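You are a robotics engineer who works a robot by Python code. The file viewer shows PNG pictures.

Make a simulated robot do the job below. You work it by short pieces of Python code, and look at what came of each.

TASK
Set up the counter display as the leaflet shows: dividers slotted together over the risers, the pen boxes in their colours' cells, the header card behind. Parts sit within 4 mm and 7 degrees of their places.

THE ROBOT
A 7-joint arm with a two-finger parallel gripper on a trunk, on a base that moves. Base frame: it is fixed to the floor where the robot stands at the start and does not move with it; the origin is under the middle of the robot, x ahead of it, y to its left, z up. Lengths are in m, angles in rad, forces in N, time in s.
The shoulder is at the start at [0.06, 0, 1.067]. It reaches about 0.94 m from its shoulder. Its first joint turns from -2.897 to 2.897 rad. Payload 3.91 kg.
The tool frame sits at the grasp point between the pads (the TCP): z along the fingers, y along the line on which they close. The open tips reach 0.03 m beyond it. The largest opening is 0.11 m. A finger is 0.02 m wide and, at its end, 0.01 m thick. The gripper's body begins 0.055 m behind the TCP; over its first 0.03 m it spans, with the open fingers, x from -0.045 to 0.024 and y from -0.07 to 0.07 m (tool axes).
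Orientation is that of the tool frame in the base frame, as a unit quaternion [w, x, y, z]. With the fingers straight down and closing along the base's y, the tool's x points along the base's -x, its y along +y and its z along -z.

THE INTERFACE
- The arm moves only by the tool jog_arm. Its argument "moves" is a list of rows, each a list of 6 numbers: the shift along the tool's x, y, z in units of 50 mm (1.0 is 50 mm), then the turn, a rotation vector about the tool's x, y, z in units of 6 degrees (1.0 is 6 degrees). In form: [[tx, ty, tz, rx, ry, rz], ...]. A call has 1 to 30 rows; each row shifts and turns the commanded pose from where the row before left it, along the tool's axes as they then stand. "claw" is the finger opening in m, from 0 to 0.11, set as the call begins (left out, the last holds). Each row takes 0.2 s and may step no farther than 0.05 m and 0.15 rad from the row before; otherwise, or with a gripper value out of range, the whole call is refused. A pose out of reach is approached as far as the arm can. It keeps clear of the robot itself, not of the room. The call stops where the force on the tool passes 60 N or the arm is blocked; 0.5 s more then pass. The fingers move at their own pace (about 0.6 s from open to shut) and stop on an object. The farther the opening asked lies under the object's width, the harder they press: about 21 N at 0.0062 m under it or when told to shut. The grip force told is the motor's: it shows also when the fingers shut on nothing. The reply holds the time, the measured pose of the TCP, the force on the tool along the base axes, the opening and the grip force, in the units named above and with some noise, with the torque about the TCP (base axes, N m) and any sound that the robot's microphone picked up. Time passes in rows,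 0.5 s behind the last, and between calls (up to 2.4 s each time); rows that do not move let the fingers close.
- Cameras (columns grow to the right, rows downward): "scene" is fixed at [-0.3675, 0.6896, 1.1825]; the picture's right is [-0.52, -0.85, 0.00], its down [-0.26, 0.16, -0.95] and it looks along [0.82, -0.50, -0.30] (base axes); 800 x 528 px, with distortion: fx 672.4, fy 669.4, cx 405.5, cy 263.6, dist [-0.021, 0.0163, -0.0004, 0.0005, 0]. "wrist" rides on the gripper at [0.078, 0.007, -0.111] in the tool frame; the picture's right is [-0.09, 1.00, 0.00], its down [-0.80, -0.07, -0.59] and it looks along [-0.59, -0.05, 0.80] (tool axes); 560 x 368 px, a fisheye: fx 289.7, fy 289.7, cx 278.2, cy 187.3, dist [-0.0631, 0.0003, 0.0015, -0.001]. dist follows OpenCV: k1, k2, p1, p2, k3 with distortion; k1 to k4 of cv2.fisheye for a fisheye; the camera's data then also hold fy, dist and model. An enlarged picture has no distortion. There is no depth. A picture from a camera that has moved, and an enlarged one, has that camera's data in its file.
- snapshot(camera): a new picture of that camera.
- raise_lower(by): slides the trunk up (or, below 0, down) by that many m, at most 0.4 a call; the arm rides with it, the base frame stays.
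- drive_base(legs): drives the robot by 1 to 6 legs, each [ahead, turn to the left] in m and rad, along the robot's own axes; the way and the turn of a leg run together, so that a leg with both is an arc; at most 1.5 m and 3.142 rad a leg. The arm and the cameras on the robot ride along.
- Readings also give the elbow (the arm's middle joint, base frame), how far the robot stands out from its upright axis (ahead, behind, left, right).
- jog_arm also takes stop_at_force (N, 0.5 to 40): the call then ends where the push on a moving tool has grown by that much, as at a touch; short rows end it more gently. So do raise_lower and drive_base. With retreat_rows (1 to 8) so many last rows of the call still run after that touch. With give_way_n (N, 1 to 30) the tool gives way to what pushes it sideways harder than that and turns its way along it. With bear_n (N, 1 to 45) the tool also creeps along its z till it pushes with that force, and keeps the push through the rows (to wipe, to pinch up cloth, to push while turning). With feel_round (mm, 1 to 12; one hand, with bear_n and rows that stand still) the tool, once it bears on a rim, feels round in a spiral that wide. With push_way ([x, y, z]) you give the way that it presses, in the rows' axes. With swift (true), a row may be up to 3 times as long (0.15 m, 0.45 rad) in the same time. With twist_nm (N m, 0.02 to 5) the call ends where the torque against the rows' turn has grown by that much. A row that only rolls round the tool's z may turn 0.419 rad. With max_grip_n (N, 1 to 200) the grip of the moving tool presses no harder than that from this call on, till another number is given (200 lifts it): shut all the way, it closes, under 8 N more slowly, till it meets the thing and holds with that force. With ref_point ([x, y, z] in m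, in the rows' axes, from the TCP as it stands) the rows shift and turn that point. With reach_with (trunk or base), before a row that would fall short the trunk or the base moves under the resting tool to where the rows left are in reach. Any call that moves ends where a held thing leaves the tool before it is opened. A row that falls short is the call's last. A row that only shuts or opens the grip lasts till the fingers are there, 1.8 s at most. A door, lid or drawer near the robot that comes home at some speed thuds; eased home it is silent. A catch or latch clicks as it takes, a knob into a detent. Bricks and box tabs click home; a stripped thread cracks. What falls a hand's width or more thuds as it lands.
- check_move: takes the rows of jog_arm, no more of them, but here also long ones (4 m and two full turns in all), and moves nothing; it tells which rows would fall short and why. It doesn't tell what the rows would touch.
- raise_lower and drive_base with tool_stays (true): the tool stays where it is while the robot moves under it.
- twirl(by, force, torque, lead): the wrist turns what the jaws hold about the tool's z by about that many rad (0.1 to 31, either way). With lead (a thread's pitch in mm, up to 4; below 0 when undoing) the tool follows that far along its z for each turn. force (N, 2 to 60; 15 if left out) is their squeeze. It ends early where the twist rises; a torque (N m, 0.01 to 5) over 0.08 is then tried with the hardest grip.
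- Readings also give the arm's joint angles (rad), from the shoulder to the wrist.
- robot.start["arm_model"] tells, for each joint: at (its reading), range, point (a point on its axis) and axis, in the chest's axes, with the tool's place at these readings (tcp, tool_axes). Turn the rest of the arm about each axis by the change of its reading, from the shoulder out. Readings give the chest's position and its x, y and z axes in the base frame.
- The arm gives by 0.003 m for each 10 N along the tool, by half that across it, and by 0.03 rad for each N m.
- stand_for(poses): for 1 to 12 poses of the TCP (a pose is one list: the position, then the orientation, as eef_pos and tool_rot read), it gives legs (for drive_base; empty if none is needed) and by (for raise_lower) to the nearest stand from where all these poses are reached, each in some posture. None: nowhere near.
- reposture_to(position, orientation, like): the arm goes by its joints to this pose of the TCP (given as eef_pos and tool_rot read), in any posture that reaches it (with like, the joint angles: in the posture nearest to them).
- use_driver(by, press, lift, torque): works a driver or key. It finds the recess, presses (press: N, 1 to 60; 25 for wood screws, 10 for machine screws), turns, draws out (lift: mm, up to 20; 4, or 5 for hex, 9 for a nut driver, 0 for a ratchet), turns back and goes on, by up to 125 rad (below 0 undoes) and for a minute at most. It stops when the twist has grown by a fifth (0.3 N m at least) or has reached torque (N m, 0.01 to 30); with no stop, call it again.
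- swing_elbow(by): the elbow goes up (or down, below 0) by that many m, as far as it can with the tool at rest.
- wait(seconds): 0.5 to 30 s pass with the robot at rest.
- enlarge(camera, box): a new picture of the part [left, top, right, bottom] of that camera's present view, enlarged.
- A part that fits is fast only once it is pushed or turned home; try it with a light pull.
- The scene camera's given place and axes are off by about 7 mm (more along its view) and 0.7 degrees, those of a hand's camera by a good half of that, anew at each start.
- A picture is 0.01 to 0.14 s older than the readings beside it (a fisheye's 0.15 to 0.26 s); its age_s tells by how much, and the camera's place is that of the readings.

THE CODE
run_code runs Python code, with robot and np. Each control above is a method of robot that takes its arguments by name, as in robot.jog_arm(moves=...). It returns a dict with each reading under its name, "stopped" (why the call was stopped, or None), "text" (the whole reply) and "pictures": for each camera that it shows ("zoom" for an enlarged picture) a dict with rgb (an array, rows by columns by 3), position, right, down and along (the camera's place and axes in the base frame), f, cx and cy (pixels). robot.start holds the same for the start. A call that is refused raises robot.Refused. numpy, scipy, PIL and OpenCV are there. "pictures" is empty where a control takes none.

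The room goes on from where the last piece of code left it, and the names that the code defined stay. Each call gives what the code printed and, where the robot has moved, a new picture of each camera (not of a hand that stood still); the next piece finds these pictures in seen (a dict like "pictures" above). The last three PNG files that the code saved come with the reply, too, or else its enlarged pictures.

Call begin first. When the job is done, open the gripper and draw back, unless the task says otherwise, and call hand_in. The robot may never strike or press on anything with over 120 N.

Request:
begin()

```text
The code runs in /workdir/runs/start0.
t: 0.0
eef_pos: [0.4475, -0.1655, 1.1475]
tool_rot: [0.0, 0.0, 1.0, 0.0]
ft_force: [0.2, 0.3, -0.1]
ft_torque: [-0.02, -0.04, 0.0]
finger_gap: 0.1101
gripper_force: 0.1
joint angles: [0.311, 0.113, -0.103, 1.817, 0.012, 1.211, -0.417]
elbow: [0.1335, -0.026, 1.443]
trunk travel left (down, up): [-0.512, 0.098]
robot x, y, heading: [-0.0018, -0.0029, -0.003]
stands out: [0.498, 0.25, 0.275, 0.258]
chest position: [0.0004, 0.0002, 1.0665]
chest axes: [[1.0, 0.0, 0.0], [0.0, 1.0, 0.0], [0.0, 0.0, 1.0]]
at 0 s; pictures: scene, wrist
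```

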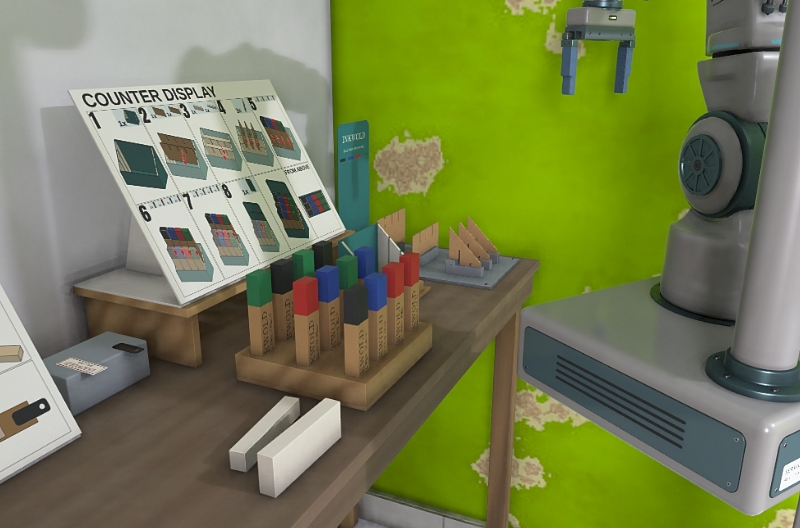

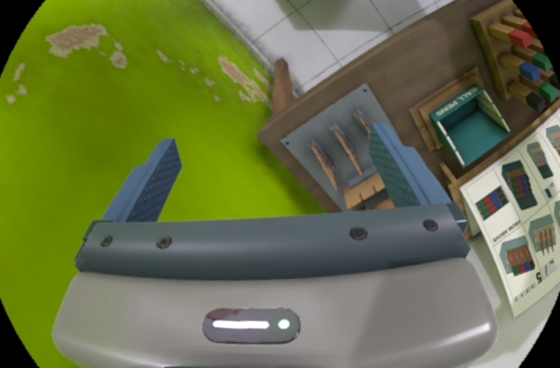

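```python
print(robot.start.keys())
print(robot.start['text'])
print(robot.start['arm_model'])
from PIL import Image
def sv(p,name):
    Image.fromarray(p['rgb']).save(name)
r=robot.enlarge(camera='scene',box=[60,70,360,310])
print(r['text'])
print({k:v for k,v in r['pictures']['zoom'].items() if k!='rgb'}, r['pictures']['zoom']['rgb'].shape)
for k,p in robot.start['pictures'].items(): print(k,{a:v for a,v in p.items() if a!='rgb'})
```

```text
dict_keys(['stopped', 'text', 't', 'eef_pos', 'tool_rot', 'ft_force', 'ft_torque', 'finger_gap', 'gripper_force', 'joint angles', 'elbow', 'trunk travel left (down, up)', 'robot x, y, heading', 'stands out', 'chest position', 'chest axes', 'pictures', 'arm_model'])
t: 0.0
eef_pos: [0.4475, -0.1655, 1.1475]
tool_rot: [0.0, 0.0, 1.0, 0.0]
ft_force: [0.2, 0.3, -0.1]
ft_torque: [-0.02, -0.04, 0.0]
finger_gap: 0.1101
gripper_force: 0.1
joint angles: [0.311, 0.113, -0.103, 1.817, 0.012, 1.211, -0.417]
elbow: [0.1335, -0.026, 1.443]
trunk travel left (down, up): [-0.512, 0.098]
robot x, y, heading: [-0.0018, -0.0029, -0.003]
stands out: [0.498, 0.25, 0.275, 0.258]
chest position: [0.0004, 0.0002, 1.0665]
chest axes: [[1.0, 0.0, 0.0], [0.0, 1.0, 0.0], [0.0, 0.0, 1.0]]
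{'at': [0.30997, 0.11275, -0.10263, 1.81741, 0.01222, 1.21213, -0.41626], 'range': [[-2.86234, 2.86234], [-1.46608, 2.05949], [-2.56563, 2.56563], [0.03491, 2.56563], [-2.86234, 2.86234], [-2.00713, 2.00713], [-3.00197, 3.00197]], 'point': [[0.06, 0.0, -0.1599], [0.06, 0.0, 0.0001], [0.0722, -0.0039, 0.1133], [0.135, -0.0282, 0.3734], [0.2433, -0.0755, 0.3695], [0.4471, -0.1656, 0.286], [0.4471, -0.1656, 0.216]], 'axis': [[0.0, 0.0, -1.0], [0.305, 0.9524, 0.0], [0.107, -0.0343, 0.9937], [0.4004, 0.9163, -0.0115], [0.8564, -0.3786, -0.351], [0.4043, 0.9146, -0.0001], [0.0, -0.0001, -1.0]], 'slides': [False, False, False, False, False, False, False], 'tcp': [0.4471, -0.1656, 0.081], 'tool_axes': [[-1.0, 0.0, 0.0], [0.0, 1.0, -0.0001], [0.0, -0.0001, -1.0]]}
2.17 times; it has an f, cx and cy of its own
{'position': array([-0.3675,  0.6896,  1.1825]), 'right': array([-0.5194, -0.8546,  0.    ]), 'down': array([-0.2552,  0.1551, -0.9544]), 'along': array([ 0.8156, -0.4957, -0.2986]), 'f': 1455.8, 'cx': 825.4, 'cy': 423.2, 'age_s': 0.034} (525, 800, 3)
scene {'position': array([-0.3675,  0.6896,  1.1825]), 'right': array([-0.5194, -0.8546,  0.    ]), 'down': array([-0.2552,  0.1551, -0.9544]), 'along': array([ 0.8156, -0.4957, -0.2986]), 'f': 672.4, 'cx': 405.5, 'cy': 263.6, 'fy': 669.4, 'dist': array([-0.021 ,  0.0163, -0.0004,  0.0005,  0.    ]), 'model': 'radial', 'age_s': 0.034}
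wrist {'position': array([ 0.3681, -0.1577,  1.2589]), 'right': array([8.800e-02, 9.961e-01, 9.000e-04]), 'down': array([ 0.8009, -0.0713,  0.5945]), 'along': array([ 0.5923, -0.0516, -0.8041]), 'f': 289.7, 'cx': 278.2, 'cy': 187.3, 'fy': 289.7, 'dist': array([-0.0631,  0.0003,  0.0015, -0.001 ]), 'model': 'fisheye', 'age_s': 0.166}
at 0 s; pictures: 002_zoom.png
```

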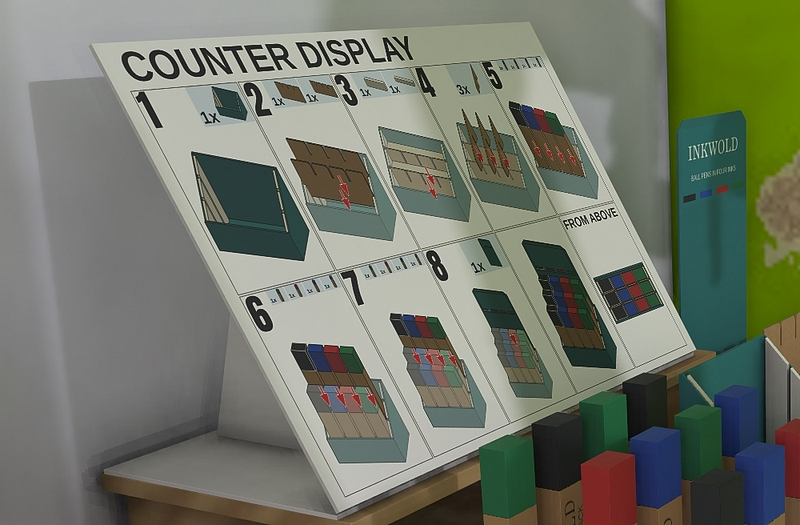

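```python
for i,b in enumerate([[80,90,220,200],[180,85,320,190],[120,170,260,290]]):
    r=robot.enlarge(camera='scene',box=b)
```

```text
at 0 s; pictures: 003_zoom.png, 004_zoom.png, 005_zoom.png
```

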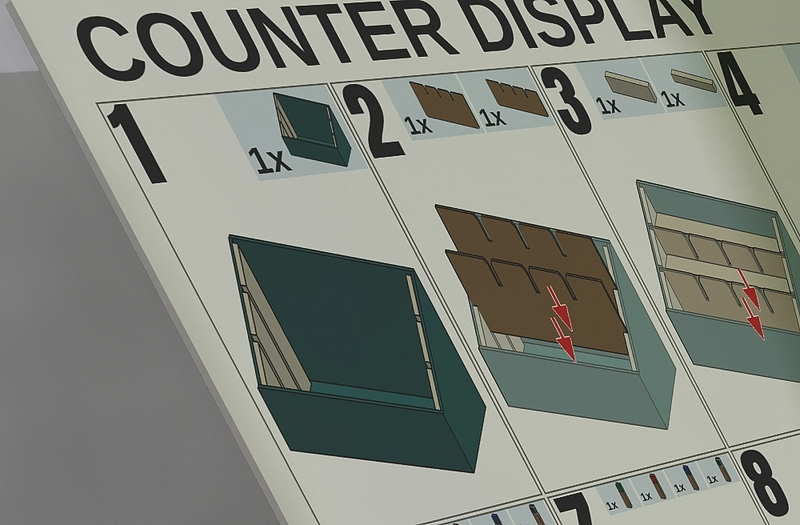

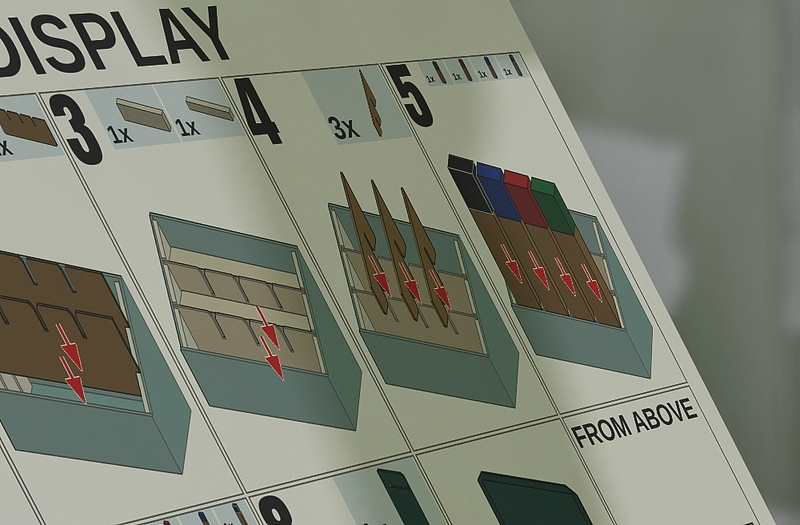

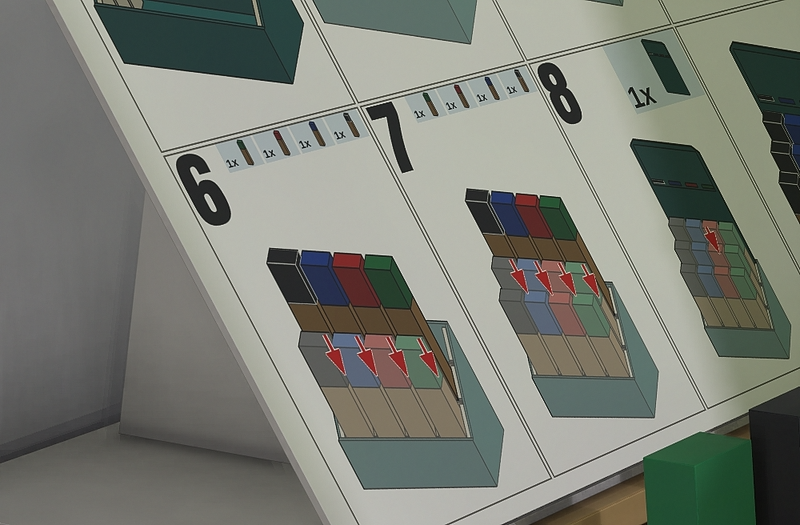

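```python
for i,b in enumerate([[220,160,350,270],[320,190,540,320],[210,230,450,420]]):
    r=robot.enlarge(camera='scene',box=b)
```

```text
at 0 s; pictures: 006_zoom.png, 007_zoom.png, 008_zoom.png
```

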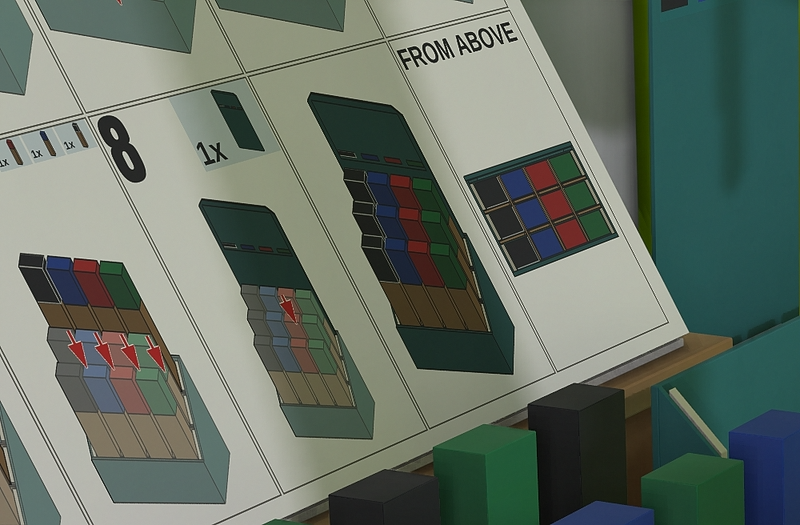

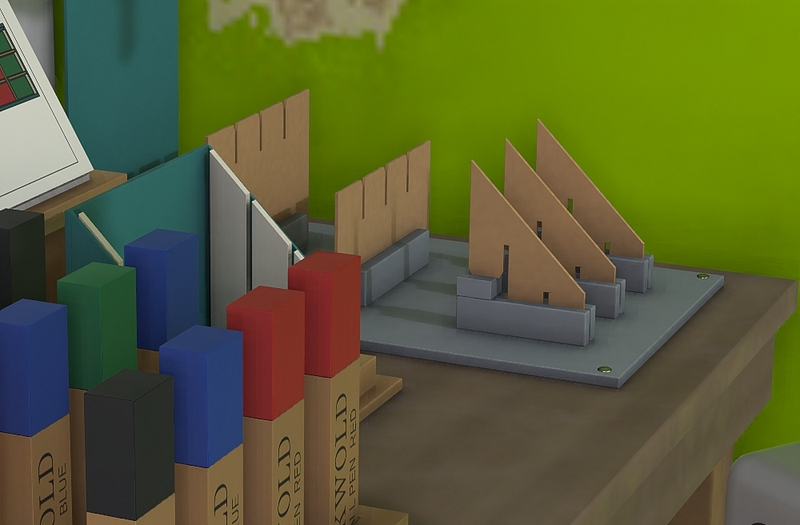

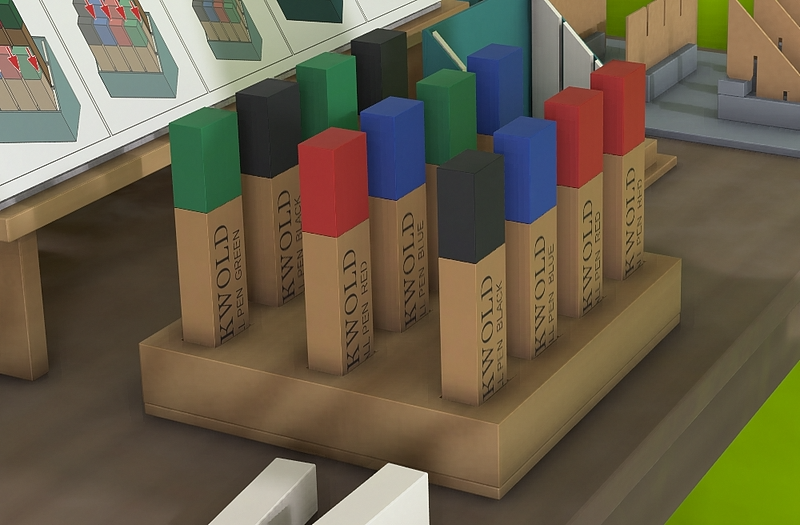

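```python
import cv2, json
from scipy.spatial.transform import Rotation as Rot
np.set_printoptions(precision=4,suppress=True,linewidth=160)
def camR(p): return np.stack([p['right'],p['down'],p['along']],1)
def Kof(p): return np.array([[p['f'],0,p['cx']],[0,p.get('fy',p['f']),p['cy']],[0,0,1.]])
def ray(p,uv):
    uv=np.array(uv,float).reshape(-1,1,2)
    m=p.get('model')
    if m=='fisheye':
        n=cv2.fisheye.undistortPoints(uv,Kof(p),np.array(p['dist'],float))
    elif m=='radial':
        n=cv2.undistortPoints(uv,Kof(p),np.array(p['dist'],float))
    else:
        n=cv2.undistortPoints(uv,Kof(p),None)
    n=n.reshape(-1,2); d=np.c_[n,np.ones(len(n))]@camR(p).T
    d/=np.linalg.norm(d,axis=1,keepdims=True)
    return d[0] if len(d)==1 else d
def proj(p,P):
    P=np.array(P,float).reshape(-1,3); c=(P-p['position'])@camR(p)
    m=p.get('model')
    z=np.zeros(3)
    if m=='fisheye': uv=cv2.fisheye.projectPoints(c.reshape(-1,1,3),z,z,Kof(p),np.array(p['dist'],float))[0]
    elif m=='radial': uv=cv2.projectPoints(c,z,z,Kof(p),np.array(p['dist'],float))[0]
    else: uv=cv2.projectPoints(c,z,z,Kof(p),None)[0]
    uv=uv.reshape(-1,2)
    return uv[0] if len(uv)==1 else uv
def onz(p,uv,z):
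    d=ray(p,uv); t=(z-p['position'][2])/d[...,2]
    return p['position']+d*np.array(t)[...,None]
def tri(obs):
    A=np.zeros((3,3));b=np.zeros(3);L=[]
    for p,uv in obs:
        d=ray(p,uv);M=np.eye(3)-np.outer(d,d);A+=M;b+=M@p['position'];L.append((M,p['position']))
    X=np.linalg.solve(A,b)
    return X,[round(float(np.linalg.norm(M@(X-o)))*1000,1) for M,o in L]
S0=robot.start['pictures']['scene'];W0=robot.start['pictures']['wrist']
print(tri([(S0,(539,260)),(W0,(259,134))]))
print(tri([(S0,(490,289)),(W0,(367,84))]))
print(tri([(S0,(519,259)),(W0,(280,139))]))
for uv in [(539,260),(300,527),(490,289),(365,411),(237,382),(432,345),(275,497),(341,436),(231,468)]:
    print(uv,onz(S0,uv,0.76))
Image.fromarray(W0['rgb']).resize((1680,1104),Image.LANCZOS).save('w0.png')
```

```text
(array([ 0.5952, -0.2112,  0.7858]), [1.6, 1.6])
(array([ 0.508 , -0.016 ,  0.7869]), [0.4, 0.4])
(array([ 0.6088, -0.1727,  0.7895]), [3.6, 3.6])
(539, 260) [ 0.6601 -0.2696  0.76  ]
(300, 527) [0.1307 0.5021 0.76  ]
(490, 289) [ 0.567 -0.064  0.76 ]
(365, 411) [0.2887 0.3494 0.76  ]
(237, 382) [0.4461 0.4606 0.76  ]
(432, 345) [0.4109 0.1695 0.76  ]
(275, 497) [0.1852 0.506  0.76  ]
(341, 436) [0.2526 0.4    0.76  ]
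(231, 468) [0.2563 0.5284 0.76  ]
at 0 s; pictures: w0.png
```

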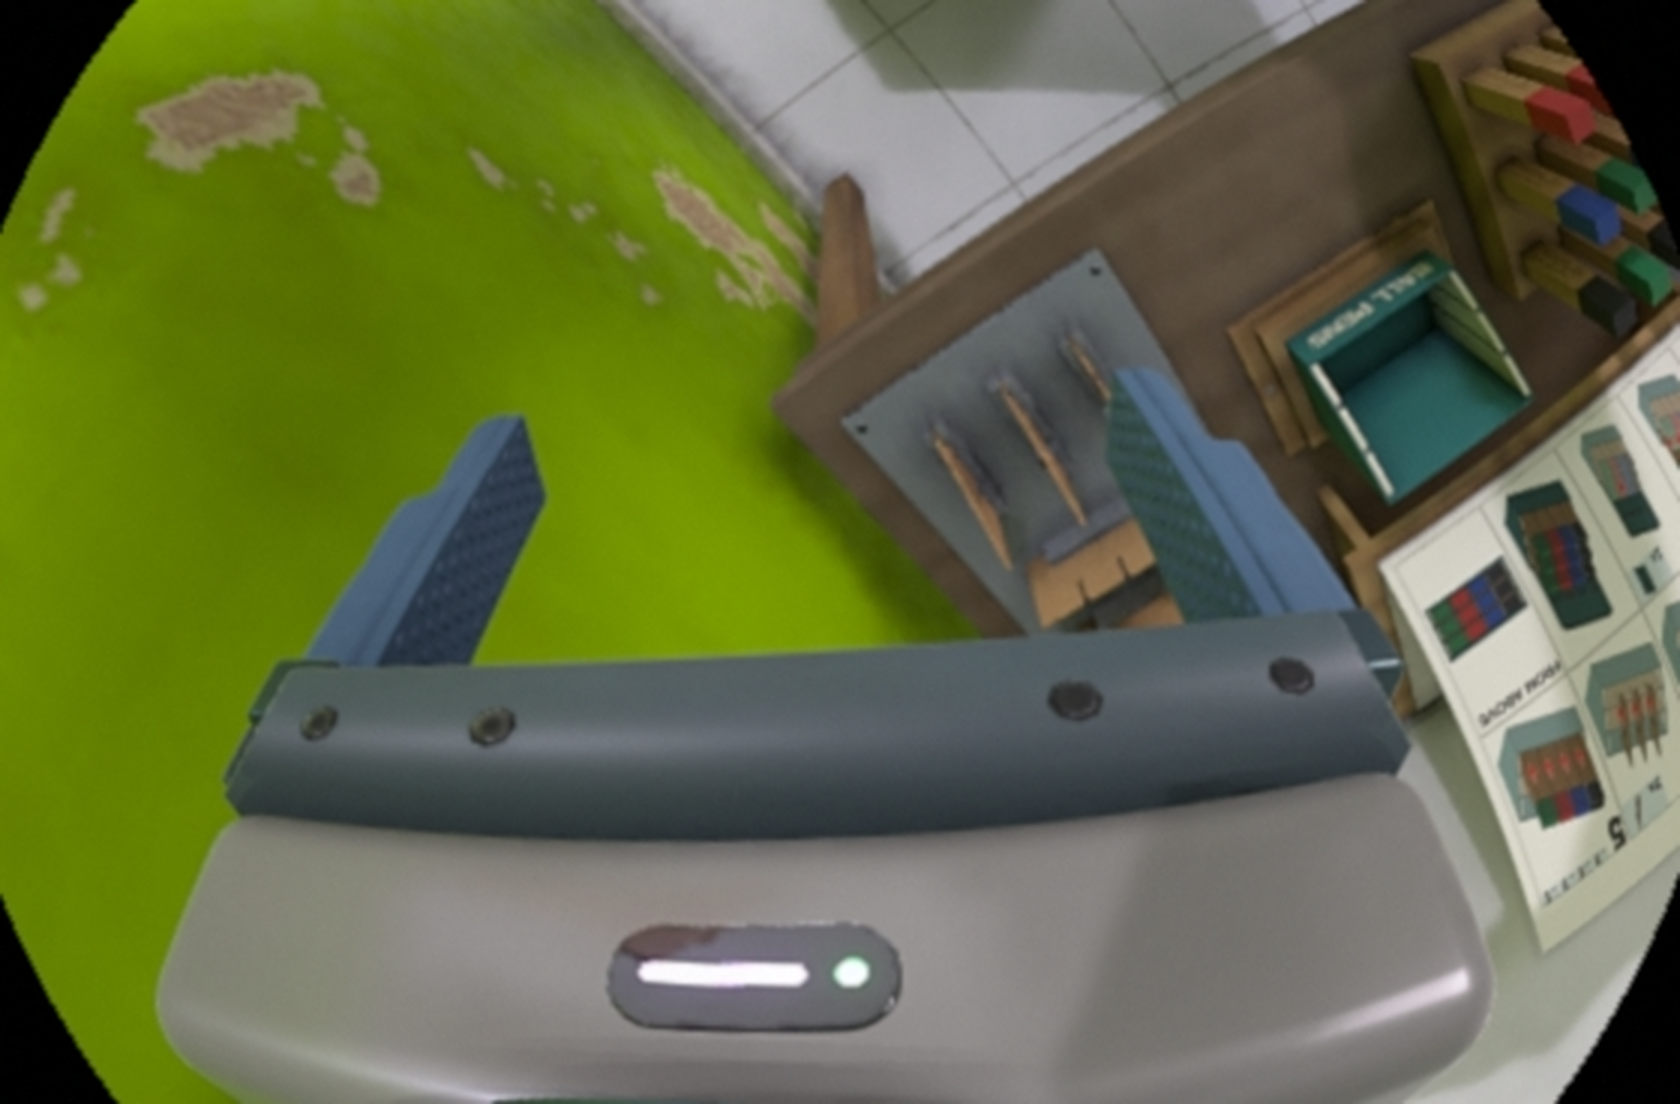

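```python
import pickle, time
def q2R(q): return Rot.from_quat([q[1],q[2],q[3],q[0]]).as_matrix()
def R2q(R):
    x,y,z,w=Rot.from_matrix(R).as_quat(); return [w,x,y,z]
def Rz(a): return Rot.from_euler('z',a,degrees=True).as_matrix()
RD=np.diag([-1.,1,-1])
class St: pass
st=St(); st.r=robot.start; st.p=np.array(robot.start['eef_pos']); st.R=q2R(robot.start['tool_rot'])
def upd(r):
    st.r=r; st.mp=np.array(r['eef_pos']); st.mR=q2R(r['tool_rot']); return r
upd(robot.start)
def rows_for(p0,R0,p1,R1,step=0.03,astep=0.10,nmin=1):
    rv=Rot.from_matrix(R0.T@R1).as_rotvec()
    n=int(max(nmin,np.ceil(np.linalg.norm(p1-p0)/step-1e-9),np.ceil(np.linalg.norm(rv)/astep-1e-9)))
    rows=[];R=R0.copy();dR=Rot.from_rotvec(rv/n).as_matrix()
    for i in range(n):
        t=R.T@((p1-p0)/n)
        rows.append(list(t/0.05)+list(np.degrees(rv/n)/6)); R=R@dR
    return [[float(x) for x in r] for r in rows]
def goto(p,R=None,step=0.03,astep=0.10,hold=0,**kw):
    p=np.array(p,float); R=st.R if R is None else R
    rows=rows_for(st.p,st.R,p,R,step,astep)+[[0.]*6]*hold
    while rows:
        r=upd(robot.jog_arm(moves=rows[:30],**kw)); rows=rows[30:]
        if r['stopped']:
            print('STOPPED:',r['stopped']); st.p=st.mp.copy(); st.R=st.mR.copy(); return r
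    st.p=p.copy(); st.R=R.copy()
    e=np.linalg.norm(st.mp-p)
    if e>0.004: print('pos err',st.mp-p, r['text'])
    return r
def chk(p,R):
    rows=rows_for(st.p,st.R,np.array(p,float),R,0.1,0.3)
    return robot.check_move(moves=rows)['text']
z=0.785
for n,uv in dict(corner=(539,260),edge=(325,505),penblk1=(365,411),penblk2=(237,382),penblk3=(432,345),ris1=(275,497),ris2=(341,436)).items(): print(n,onz(S0,uv,z))
for n,uv in dict(corner=(259,134),edge=(465,1),plate1=(365,83),plate2=(281,140),tray1=(410,109),tray2=(477,67)).items(): print(n,onz(W0,uv,z))
print('leaflet br',tri([(S0,(346,230)),(W0,(460,188))]))
print('leaflet tr',tri([(S0,(269,80)),(W0,(515,317))]))
print('tray back top R',tri([(S0,(377,224)),(W0,(464,168))]))
print('tray back top L',tri([(S0,(338,248)),(W0,(510,132))]))
print(chk([0.42,0.08,1.1475],Rz(34)@RD))
```

```text
corner [ 0.5993 -0.2129  0.785 ]
edge [0.1175 0.4816 0.785 ]
penblk1 [0.2499 0.3695 0.785 ]
penblk2 [0.3979 0.4742 0.785 ]
penblk3 [0.3649 0.2003 0.785 ]
ris1 [0.1525 0.5168 0.785 ]
ris2 [0.2159 0.4171 0.785 ]
corner [ 0.5942 -0.2122  0.785 ]
edge [0.322  0.1927 0.785 ]
plate1 [ 0.507  -0.0188  0.785 ]
plate2 [ 0.6102 -0.1735  0.785 ]
tray1 [0.5571 0.0743 0.785 ]
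tray2 [0.4568 0.2304 0.785 ]
leaflet br (array([0.683 , 0.1742, 0.8795]), [2.0, 2.0])
leaflet tr (array([0.8056, 0.2581, 1.1379]), [1.7, 1.7])
tray back top R (array([0.6181, 0.1476, 0.9023]), [0.4, 0.4])
tray back top L (array([0.5473, 0.2573, 0.8939]), [0.9, 0.9])
every row is in reach
at 0 s; pictures: scene, wrist
```

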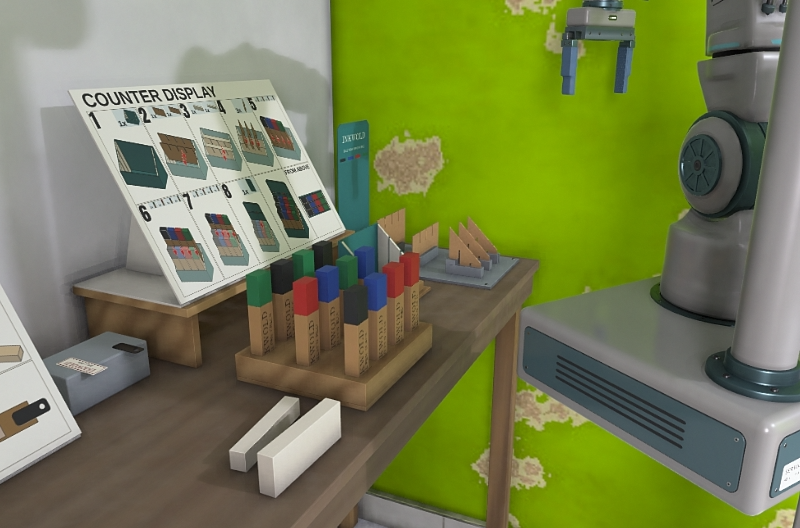

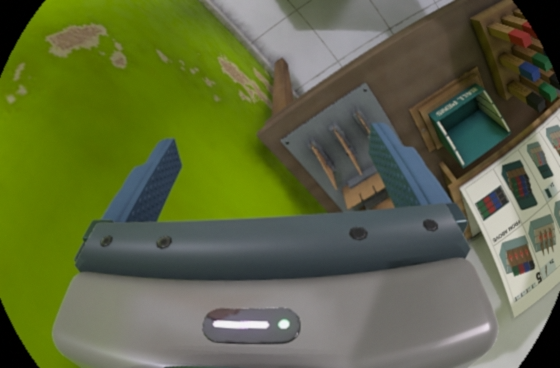

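```python
YAW=34.0
def T2B(u,v,z): return Rz(YAW)@np.array([u,v,z])
def B2T(P): return np.array(P)@Rz(YAW)
def RT(yaw=0,pitch=0):
    # pitch>0: fingers lean away from the robot (along heading)
    return Rz(YAW+yaw)@Rot.from_euler('y',-pitch,degrees=True).as_matrix()@RD
print(B2T([0.6181, 0.1476, 0.9023]),B2T([0.5473, 0.2573, 0.8939]),B2T([0.683 , 0.1742, 0.8795]),B2T([0.8056, 0.2581, 1.1379]),B2T([0.595,-0.211,0.785]))
r=goto(T2B(0.55,-0.16,1.13),RT())
print(r['text'])
V={}
V['a']=r['pictures']['wrist']
z=robot.enlarge(camera='wrist',box=[150,20,410,220])
```

```text
[ 0.595  -0.2233  0.9023] [ 0.5976 -0.0927  0.8939] [ 0.6636 -0.2375  0.8795] [ 0.8122 -0.2365  1.1379] [ 0.3753 -0.5076  0.785 ]
t: 3.0
eef_pos: [0.5458, 0.1745, 1.1293]
tool_rot: [-0.001, -0.291, 0.957, -0.002]
ft_force: [0.7, 0.0, 0.2]
ft_torque: [-0.04, -0.01, 0.03]
finger_gap: 0.1101
gripper_force: 0.0
joint angles: [-0.175, 0.377, 0.234, 1.518, -0.094, 1.258, -0.171]
elbow: [0.2312, 0.0392, 1.4088]
joints allow a turn about the tool's z of: [4.014, -3.491]
trunk travel left (down, up): [-0.512, 0.098]
robot x, y, heading: [-0.0018, -0.0029, -0.003]
stands out: [0.597, 0.25, 0.274, 0.258]
chest position: [0.0004, 0.0002, 1.0665]
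chest axes: [[1.0, 0.0, 0.0], [0.0, 1.0, 0.0], [0.0, 0.0, 1.0]]
Traceback (most recent call last):
  File "code6", line 12, in <module>
    V['a']=r['pictures']['wrist']
           ~~~~~~~~~~~~~^^^^^^^^^
KeyError: 'wrist'
at 3 s; pictures: scene, wrist
```

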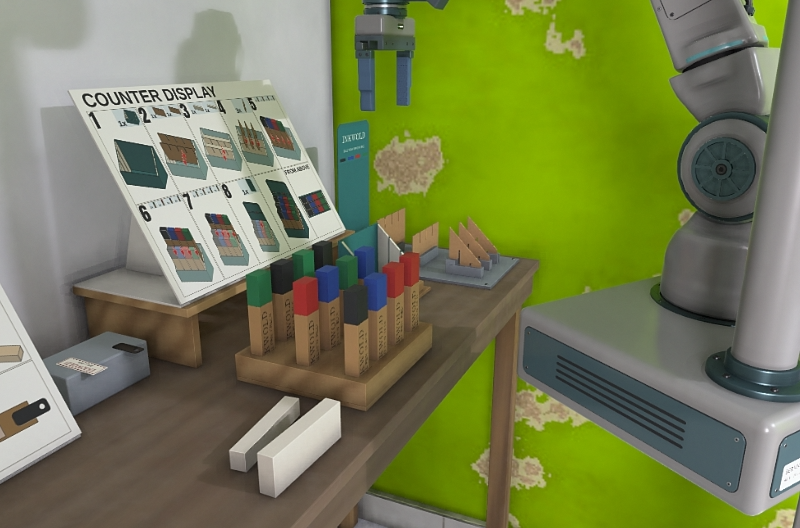

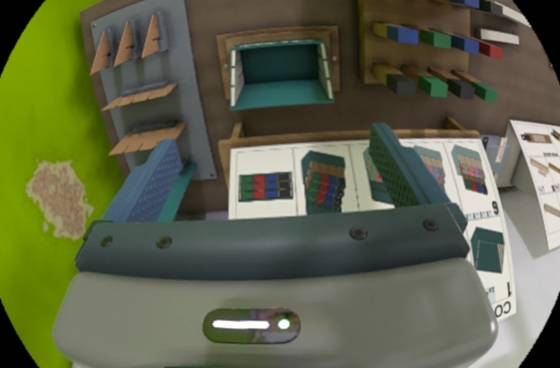

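```python
def snap(c='wrist'):
    r=robot.snapshot(camera=c); return r['pictures'][c]
def zoom(box,c='wrist'):
    r=robot.enlarge(camera=c,box=[int(b) for b in box]); p=r['pictures']['zoom']; return p
V['a']=seen['wrist']
V['a_tray']=zoom([205,15,355,120]); V['a_rack']=zoom([70,0,230,200]); V['a_pens']=zoom([340,0,540,130])
for k in ['a','a_tray','a_rack']: print({a:v for a,v in V[k].items() if a!='rgb'},V[k]['rgb'].shape)
```

```text
{'position': array([0.4757, 0.1382, 1.2411]), 'right': array([-0.4834,  0.8754, -0.004 ]), 'down': array([0.7046, 0.3917, 0.5917]), 'along': array([ 0.5196,  0.2832, -0.8061]), 'f': 289.7, 'cx': 278.2, 'cy': 187.3, 'fy': 289.7, 'dist': array([-0.0631,  0.0003,  0.0015, -0.001 ]), 'model': 'fisheye', 'age_s': 0.17} (368, 560, 3)
{'position': array([0.4757, 0.1382, 1.2411]), 'right': array([-0.4834,  0.8754, -0.004 ]), 'down': array([0.7046, 0.3917, 0.5917]), 'along': array([ 0.5196,  0.2832, -0.8061]), 'f': 890.3, 'cx': 272.6, 'cy': 707.7, 'age_s': 0.17} (560, 560, 3)
{'position': array([0.4757, 0.1382, 1.2411]), 'right': array([-0.4834,  0.8754, -0.004 ]), 'down': array([0.7046, 0.3917, 0.5917]), 'along': array([ 0.5196,  0.2832, -0.8061]), 'f': 472.5, 'cx': 616.0, 'cy': 533.1, 'age_s': 0.17} (560, 560, 3)
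at 3 s; pictures: 013_zoom.png, 014_zoom.png, 015_zoom.png
```

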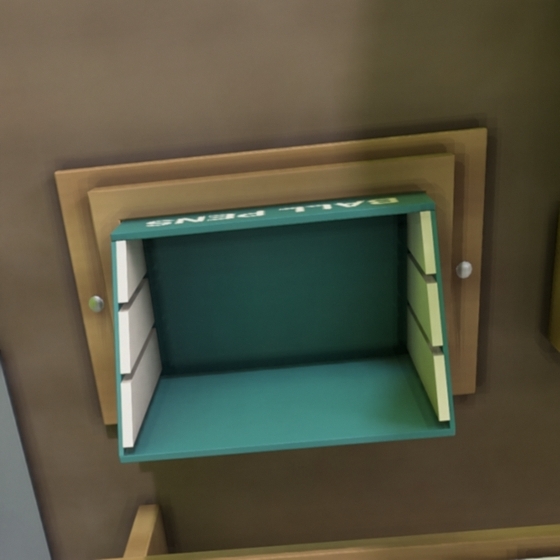

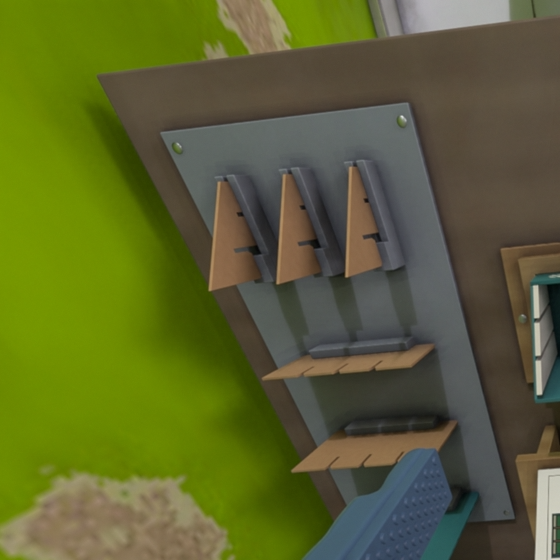

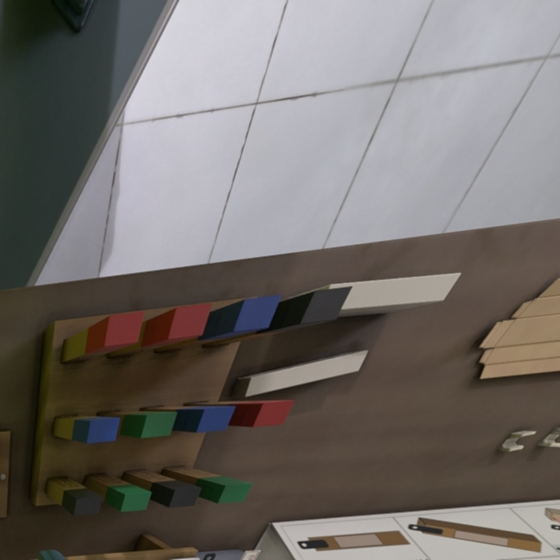

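```python
def camtool(p,r):
    R=q2R(r['tool_rot']); return R.T@(p['position']-np.array(r['eef_pos'])), R.T@camR(p)
r=robot.snapshot(camera='wrist'); print(r.keys()); print(r['text'])
print(camtool(W0,robot.start)); print(camtool(V['a'],st.r))
print(chk(T2B(0.58,-0.06,1.16),RT(0,35)))
r=goto(T2B(0.58,-0.06,1.16),RT(0,35),hold=2)
print(r['text'])
t0=time.time()
V['l']=snap()
print(time.time()-t0)
```

```text
dict_keys(['stopped', 'text', 'taken', 'pictures'])
taken
(array([ 0.0794,  0.0078, -0.1114]), array([[-0.088 , -0.8009, -0.5923],
       [ 0.9961, -0.0713, -0.0516],
       [-0.0009, -0.5945,  0.8041]]))
(array([ 0.0788,  0.0085, -0.1116]), array([[-0.0857, -0.8016, -0.5918],
       [ 0.9963, -0.0688, -0.0514],
       [ 0.0005, -0.5939,  0.8045]]))
every row is in reach
t: 4.9
eef_pos: [0.5148, 0.2741, 1.1612]
tool_rot: [0.286, -0.277, 0.913, 0.088]
ft_force: [0.1, 0.8, -0.3]
mean force: [0.05, 0.29, 0.27]
ft_torque: [0.04, -0.01, 0.02]
finger_gap: 0.1101
gripper_force: 0.1
joint angles: [-0.244, 0.119, 0.309, 1.887, -0.01, 0.534, -0.04]
elbow: [0.1349, 0.0311, 1.4393]
joints allow a turn about the tool's z of: [3.142, -3.84]
trunk travel left (down, up): [-0.512, 0.098]
robot x, y, heading: [-0.0018, -0.0029, -0.003]
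stands out: [0.572, 0.25, 0.343, 0.258]
chest position: [0.0006, 0.0003, 1.0665]
chest axes: [[1.0, 0.0, -0.0002], [0.0, 1.0, -0.0001], [0.0002, 0.0001, 1.0]]
1.0126309394836426
at 5 s; pictures: scene, wrist
```

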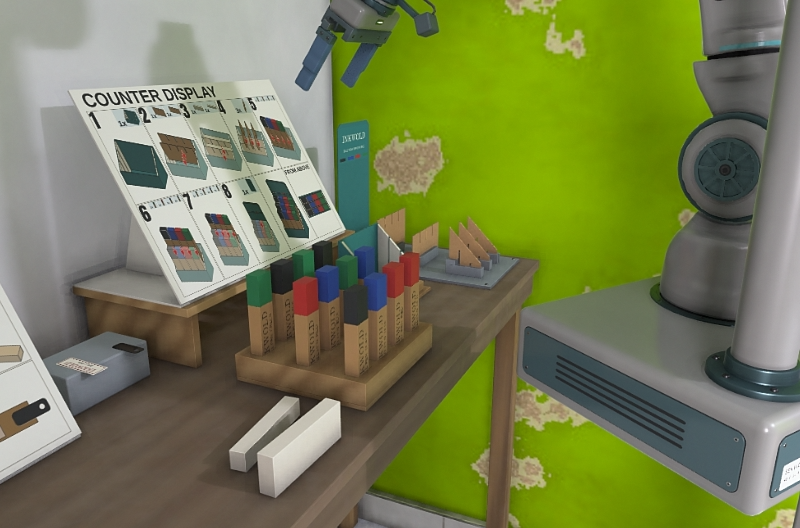

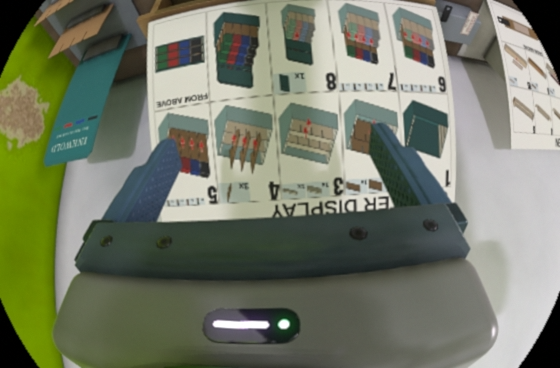

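```python
def up(p,name):
    Image.fromarray(p['rgb'][::-1,::-1]).save(name)
a=zoom([270,90,400,210]); b=zoom([150,90,290,210]); c=zoom([145,0,285,110]); d=zoom([275,0,445,110])
Image.fromarray(np.hstack([a['rgb'][::-1,::-1],b['rgb'][::-1,::-1]])).save('l1.png')
Image.fromarray(np.hstack([d['rgb'][::-1,::-1],c['rgb'][::-1,::-1]])).save('l2.png')
for i in range(5):
    r=robot.wait(seconds=0.5); p=snap()
    print(r['eef_pos'],r['tool_rot'],p['position'],p['along'],p['right'],r['joint angles'])
```

```text
[0.5146, 0.2738, 1.161] [0.286, -0.277, 0.913, 0.088] [0.4045 0.2117 1.2085] [ 0.8142  0.4823 -0.3231] [-0.4932  0.8683  0.0534] [-0.244, 0.119, 0.309, 1.887, -0.01, 0.536, -0.042]
[0.5147, 0.2737, 1.161] [0.285, -0.277, 0.913, 0.088] [0.4046 0.2117 1.2085] [ 0.8141  0.4823 -0.3233] [-0.4932  0.8683  0.0534] [-0.244, 0.119, 0.309, 1.887, -0.01, 0.536, -0.042]
[0.5146, 0.2738, 1.161] [0.285, -0.277, 0.913, 0.088] [0.4046 0.2117 1.2085] [ 0.8141  0.4823 -0.3233] [-0.4932  0.8683  0.0534] [-0.244, 0.119, 0.309, 1.887, -0.01, 0.536, -0.042]
[0.5146, 0.2738, 1.161] [0.285, -0.277, 0.913, 0.088] [0.4046 0.2117 1.2085] [ 0.8141  0.4823 -0.3233] [-0.4932  0.8683  0.0534] [-0.244, 0.119, 0.309, 1.887, -0.01, 0.536, -0.042]
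[0.5147, 0.2738, 1.161] [0.285, -0.277, 0.913, 0.088] [0.4046 0.2117 1.2085] [ 0.8141  0.4823 -0.3233] [-0.4932  0.8683  0.0534] [-0.244, 0.119, 0.309, 1.887, -0.01, 0.536, -0.042]
at 7 s; pictures: scene, wrist, l1.png, l2.png
```

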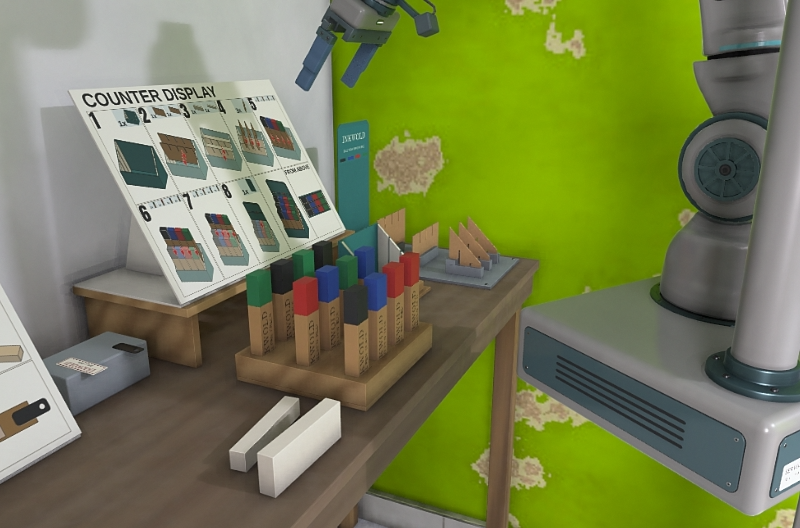

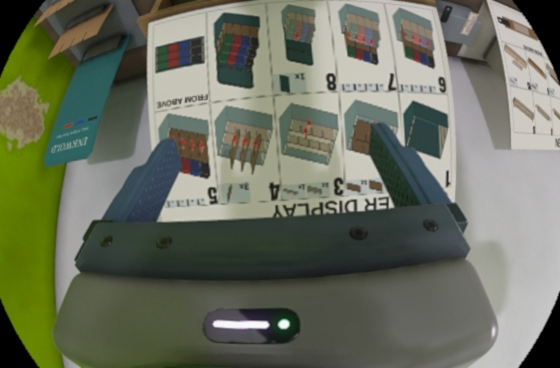

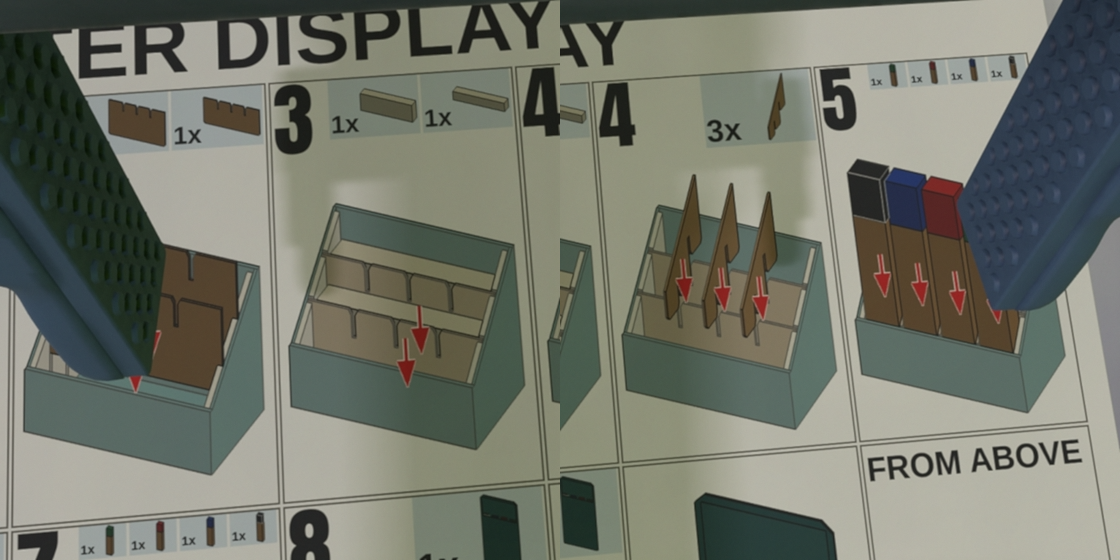

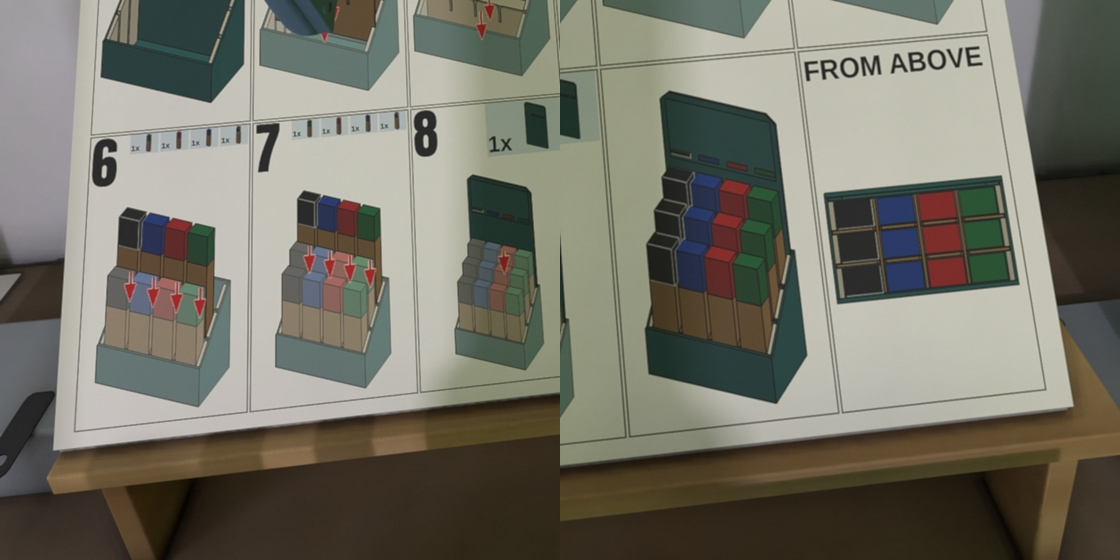

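```python
# leaflet plane guess (table frame)
L0=T2B(0.6636,-0.2375,0.8795); Lv=T2B(0,1,0); Lw=T2B(0.149,0,0.258); Lw/=np.linalg.norm(Lw)
def RTf(yaw=0,pitch=0,roll=0):
    return Rz(YAW)@Rot.from_euler('x',roll,degrees=True).as_matrix()@Rot.from_euler('y',-pitch,degrees=True).as_matrix()@Rz(yaw)@RD
CAL=[]
def calview():
    r=upd(robot.wait(seconds=0.6)); p=snap()
    g=np.array([L0+a*Lv+b*Lw for a in np.linspace(0,0.42,22) for b in np.linspace(0,0.29,15)])
    uv=proj(p,g); ok=(uv[:,0]>60)&(uv[:,0]<500)&(uv[:,1]>0)&(uv[:,1]<205)
    tiles=[]
    for x0 in range(60,500,110):
        for y0 in (0,100):
            n=(ok&(uv[:,0]>x0)&(uv[:,0]<x0+110)&(uv[:,1]>y0)&(uv[:,1]<y0+105)).sum()
            if n>14: tiles.append(zoom([x0,y0,x0+110,y0+108]))
    CAL.append(dict(r={k:v for k,v in r.items() if k!='pictures'},p=p,tiles=tiles))
    print(len(CAL),len(tiles),camtool(p,r)[0],st.mp-st.p,np.degrees(Rot.from_matrix(st.mR@st.R.T).as_rotvec()),r['joint angles'])
calview()
for P,o in [((0.64,-0.06,1.20),(0,15,0)),((0.68,-0.10,1.20),(0,0,0)),((0.66,-0.15,1.21),(45,10,0)),((0.68,-0.12,1.22),(85,10,0)),((0.64,-0.2,1.21),(40,15,25))]:
    R=RTf(*o); t=chk(T2B(*P),R)
    if 'every row' not in t: print(P,o,t); continue
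    goto(T2B(*P),R,step=0.04,astep=0.14); calview()
```

```text
1 7 [ 0.0765  0.0097 -0.1108] [ 0.0002 -0.0008  0.001 ] [-0.0224  0.321  -0.1943] [-0.244, 0.119, 0.309, 1.887, -0.01, 0.536, -0.042]
2 6 [ 0.0785  0.0079 -0.1128] [0.0005 0.0008 0.0007] [ 0.1673 -0.075  -0.3341] [-0.347, 0.421, 0.295, 1.276, -0.131, 1.199, 0.045]
3 6 [ 0.0788  0.0086 -0.1112] [0.0006 0.0009 0.0002] [ 0.143  -0.0761 -0.1736] [-0.403, 0.791, 0.258, 0.621, -0.183, 1.74, -0.035]
4 5 [ 0.0766  0.0081 -0.1113] [ 0.0004 -0.0008 -0.0002] [-0.1193 -0.1287 -0.1692] [-0.182, 0.593, 0.41, 0.981, -0.213, 1.429, -0.857]
5 4 [ 0.0777  0.0068 -0.112 ] [-0.0002  0.     -0.0007] [-0.0129  0.3467 -0.0434] [-0.223, 0.677, 0.522, 0.829, -0.321, 1.527, -1.473]
6 4 [ 0.0806  0.0085 -0.1108] [0.0013 0.0003 0.0002] [-0.0508  0.2881  0.1773] [0.12, 0.634, 0.541, 1.012, 0.178, 1.426, -0.941]
at 18 s; pictures: scene, wrist, 087_zoom.png, 088_zoom.png, 089_zoom.png
```

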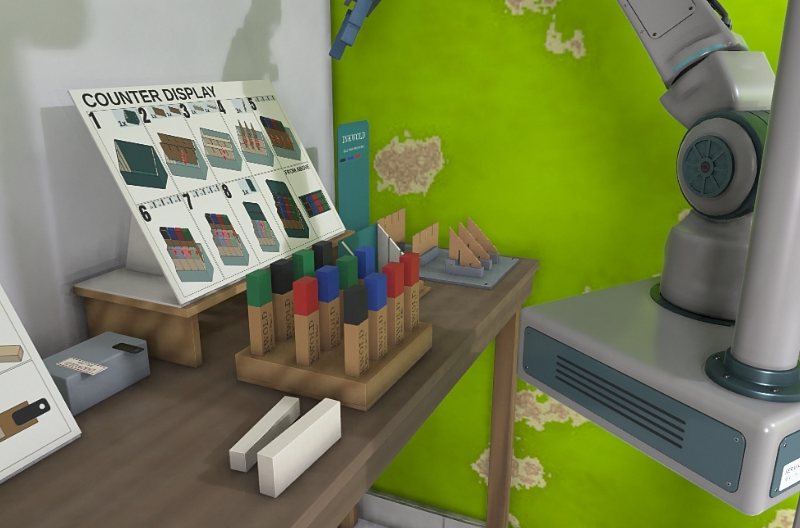

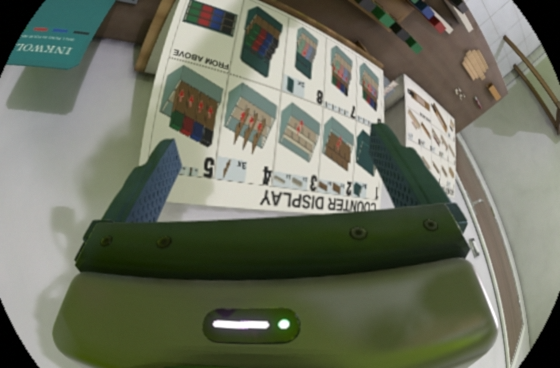

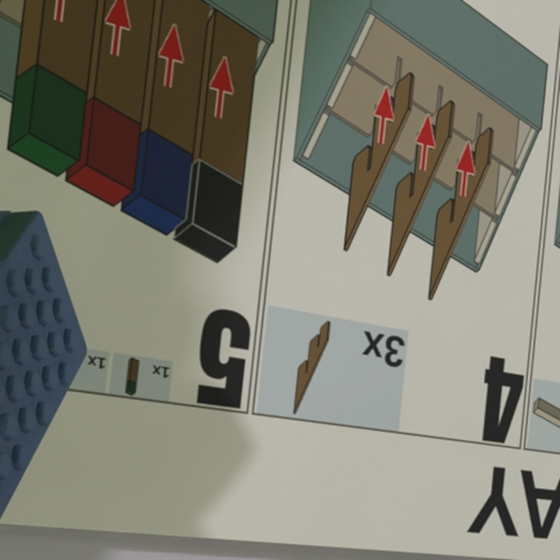

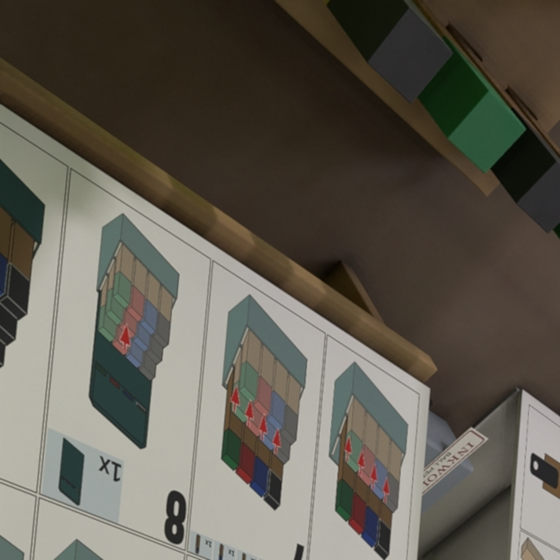

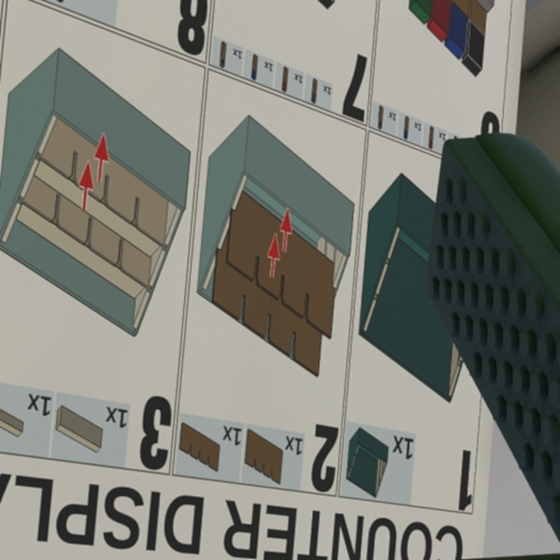

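```python
for P,o in [((0.62,-0.08,1.15),(0,20,0)),((0.66,0.0,1.20),(-45,10,0)),((0.68,0.02,1.21),(-85,10,0)),((0.63,0.06,1.20),(-35,15,-22)),((0.60,-0.10,1.10),(0,22,0)),((0.55,-0.05,1.20),(10,30,0)),((0.62,-0.13,1.12),(20,5,0))]:
    R=RTf(*o); t=chk(T2B(*P),R)
    if 'every row' not in t: print(P,o,t); continue
    goto(T2B(*P),R,step=0.04,astep=0.14); calview(); CAL[-1]['cmd']=(st.p.copy(),st.R.copy())
for c,(P,o) in zip(CAL[:6],[((0.58,-0.06,1.16),(0,35,0)),((0.64,-0.06,1.20),(0,15,0)),((0.68,-0.10,1.20),(0,0,0)),((0.66,-0.15,1.21),(45,10,0)),((0.68,-0.12,1.22),(85,10,0)),((0.64,-0.2,1.21),(40,15,25))]):
    c['cmd']=(T2B(*P),RTf(*o))
for c in CAL:
    p,R=c['cmd']; print(R.T@(c['p']['position']-p), np.degrees(Rot.from_matrix(R.T@camR(c['p'])).as_rotvec()), np.degrees(Rot.from_matrix(q2R(c['r']['tool_rot']).T@camR(c['p'])).as_rotvec()))
pickle.dump(CAL,open('cal.pkl','wb'))
Image.new('RGB',(8,8)).save('n.png')
```

```text
7 6 [ 0.0788  0.0093 -0.1113] [ 0.0005 -0.0003  0.0008] [ 0.0722 -0.0841 -0.1088] [-0.258, 0.337, 0.316, 1.562, -0.108, 0.909, 0.0]
8 6 [ 0.0787  0.0081 -0.1117] [-0.0001 -0.0005  0.0007] [-0.1561 -0.0644 -0.1952] [-0.553, 0.538, 0.175, 1.068, -0.112, 1.374, 0.906]
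9 4 [ 0.0787  0.0076 -0.1117] [-0.0001  0.0002  0.0007] [-0.1486 -0.0246 -0.0326] [-0.661, 0.616, 0.045, 0.901, -0.045, 1.454, 1.588]
10 6 [ 0.078   0.0075 -0.1116] [-0.0008 -0.0005  0.0005] [-0.0864  0.2133  0.0316] [-0.845, 0.457, 0.086, 1.241, -0.49, 1.333, 0.976]
11 6 [ 0.078   0.0079 -0.1117] [-0.0003 -0.0009  0.0002] [-0.1373 -0.0033  0.2259] [-0.251, 0.311, 0.25, 1.745, -0.051, 0.712, -0.089]
12 7 [ 0.0778  0.0087 -0.1132] [ 0.0009 -0.0012  0.0007] [-0.0785 -0.1438  0.1146] [-0.25, 0.04, 0.311, 1.831, 0.009, 0.747, -0.218]
13 4 [ 0.0775  0.008  -0.1117] [-0.0016 -0.002  -0.0004] [-0.1467 -0.0388 -0.0551] [-0.22, 0.504, 0.304, 1.361, -0.148, 1.211, -0.414]
[ 0.0756  0.0093 -0.1121] [-27.3466 -30.0529  91.8427] [-27.6097 -30.2001  91.5494]
[ 0.0778  0.0087 -0.1131] [-27.6204 -30.173   91.6951] [-27.555  -29.9515  91.3865]
[ 0.0781  0.009  -0.1112] [-27.6917 -30.2633  91.7156] [-27.5511 -30.1597  91.5485]
[ 0.0771  0.0081 -0.1113] [-27.5664 -30.339   91.4686] [-27.8111 -30.2497  91.375 ]
[ 0.0779  0.0066 -0.1112] [-27.7429 -29.9317  91.6191] [-27.4053 -30.0373  91.4707]
[ 0.0795  0.0069 -0.1111] [-27.7964 -29.9051  91.5458] [-27.6991 -30.2655  91.4337]
[ 0.0785  0.009  -0.1118] [-27.668  -30.2778  91.481 ] [-27.6174 -30.1415  91.4059]
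[ 0.0787  0.0082 -0.1123] [-27.4583 -30.4502  91.5974] [-27.5184 -30.1852  91.5145]
[ 0.0791  0.008  -0.1122] [-27.6491 -30.2829  91.562 ] [-27.5963 -30.1207  91.6013]
[ 0.0782  0.0069 -0.1126] [-27.3908 -29.9126  91.4154] [-27.5781 -30.0581  91.4913]
[ 0.0785  0.007  -0.1123] [-27.6114 -30.0777  91.2603] [-27.6398 -30.1957  91.4969]
[ 0.0779  0.0071 -0.1137] [-27.6231 -30.2379  91.3622] [-27.599  -30.1824  91.5636]
[ 0.0799  0.0084 -0.1116] [-27.4197 -30.2421  91.5076] [-27.5993 -30.2079  91.4912]
at 34 s; pictures: scene, wrist, n.png
```

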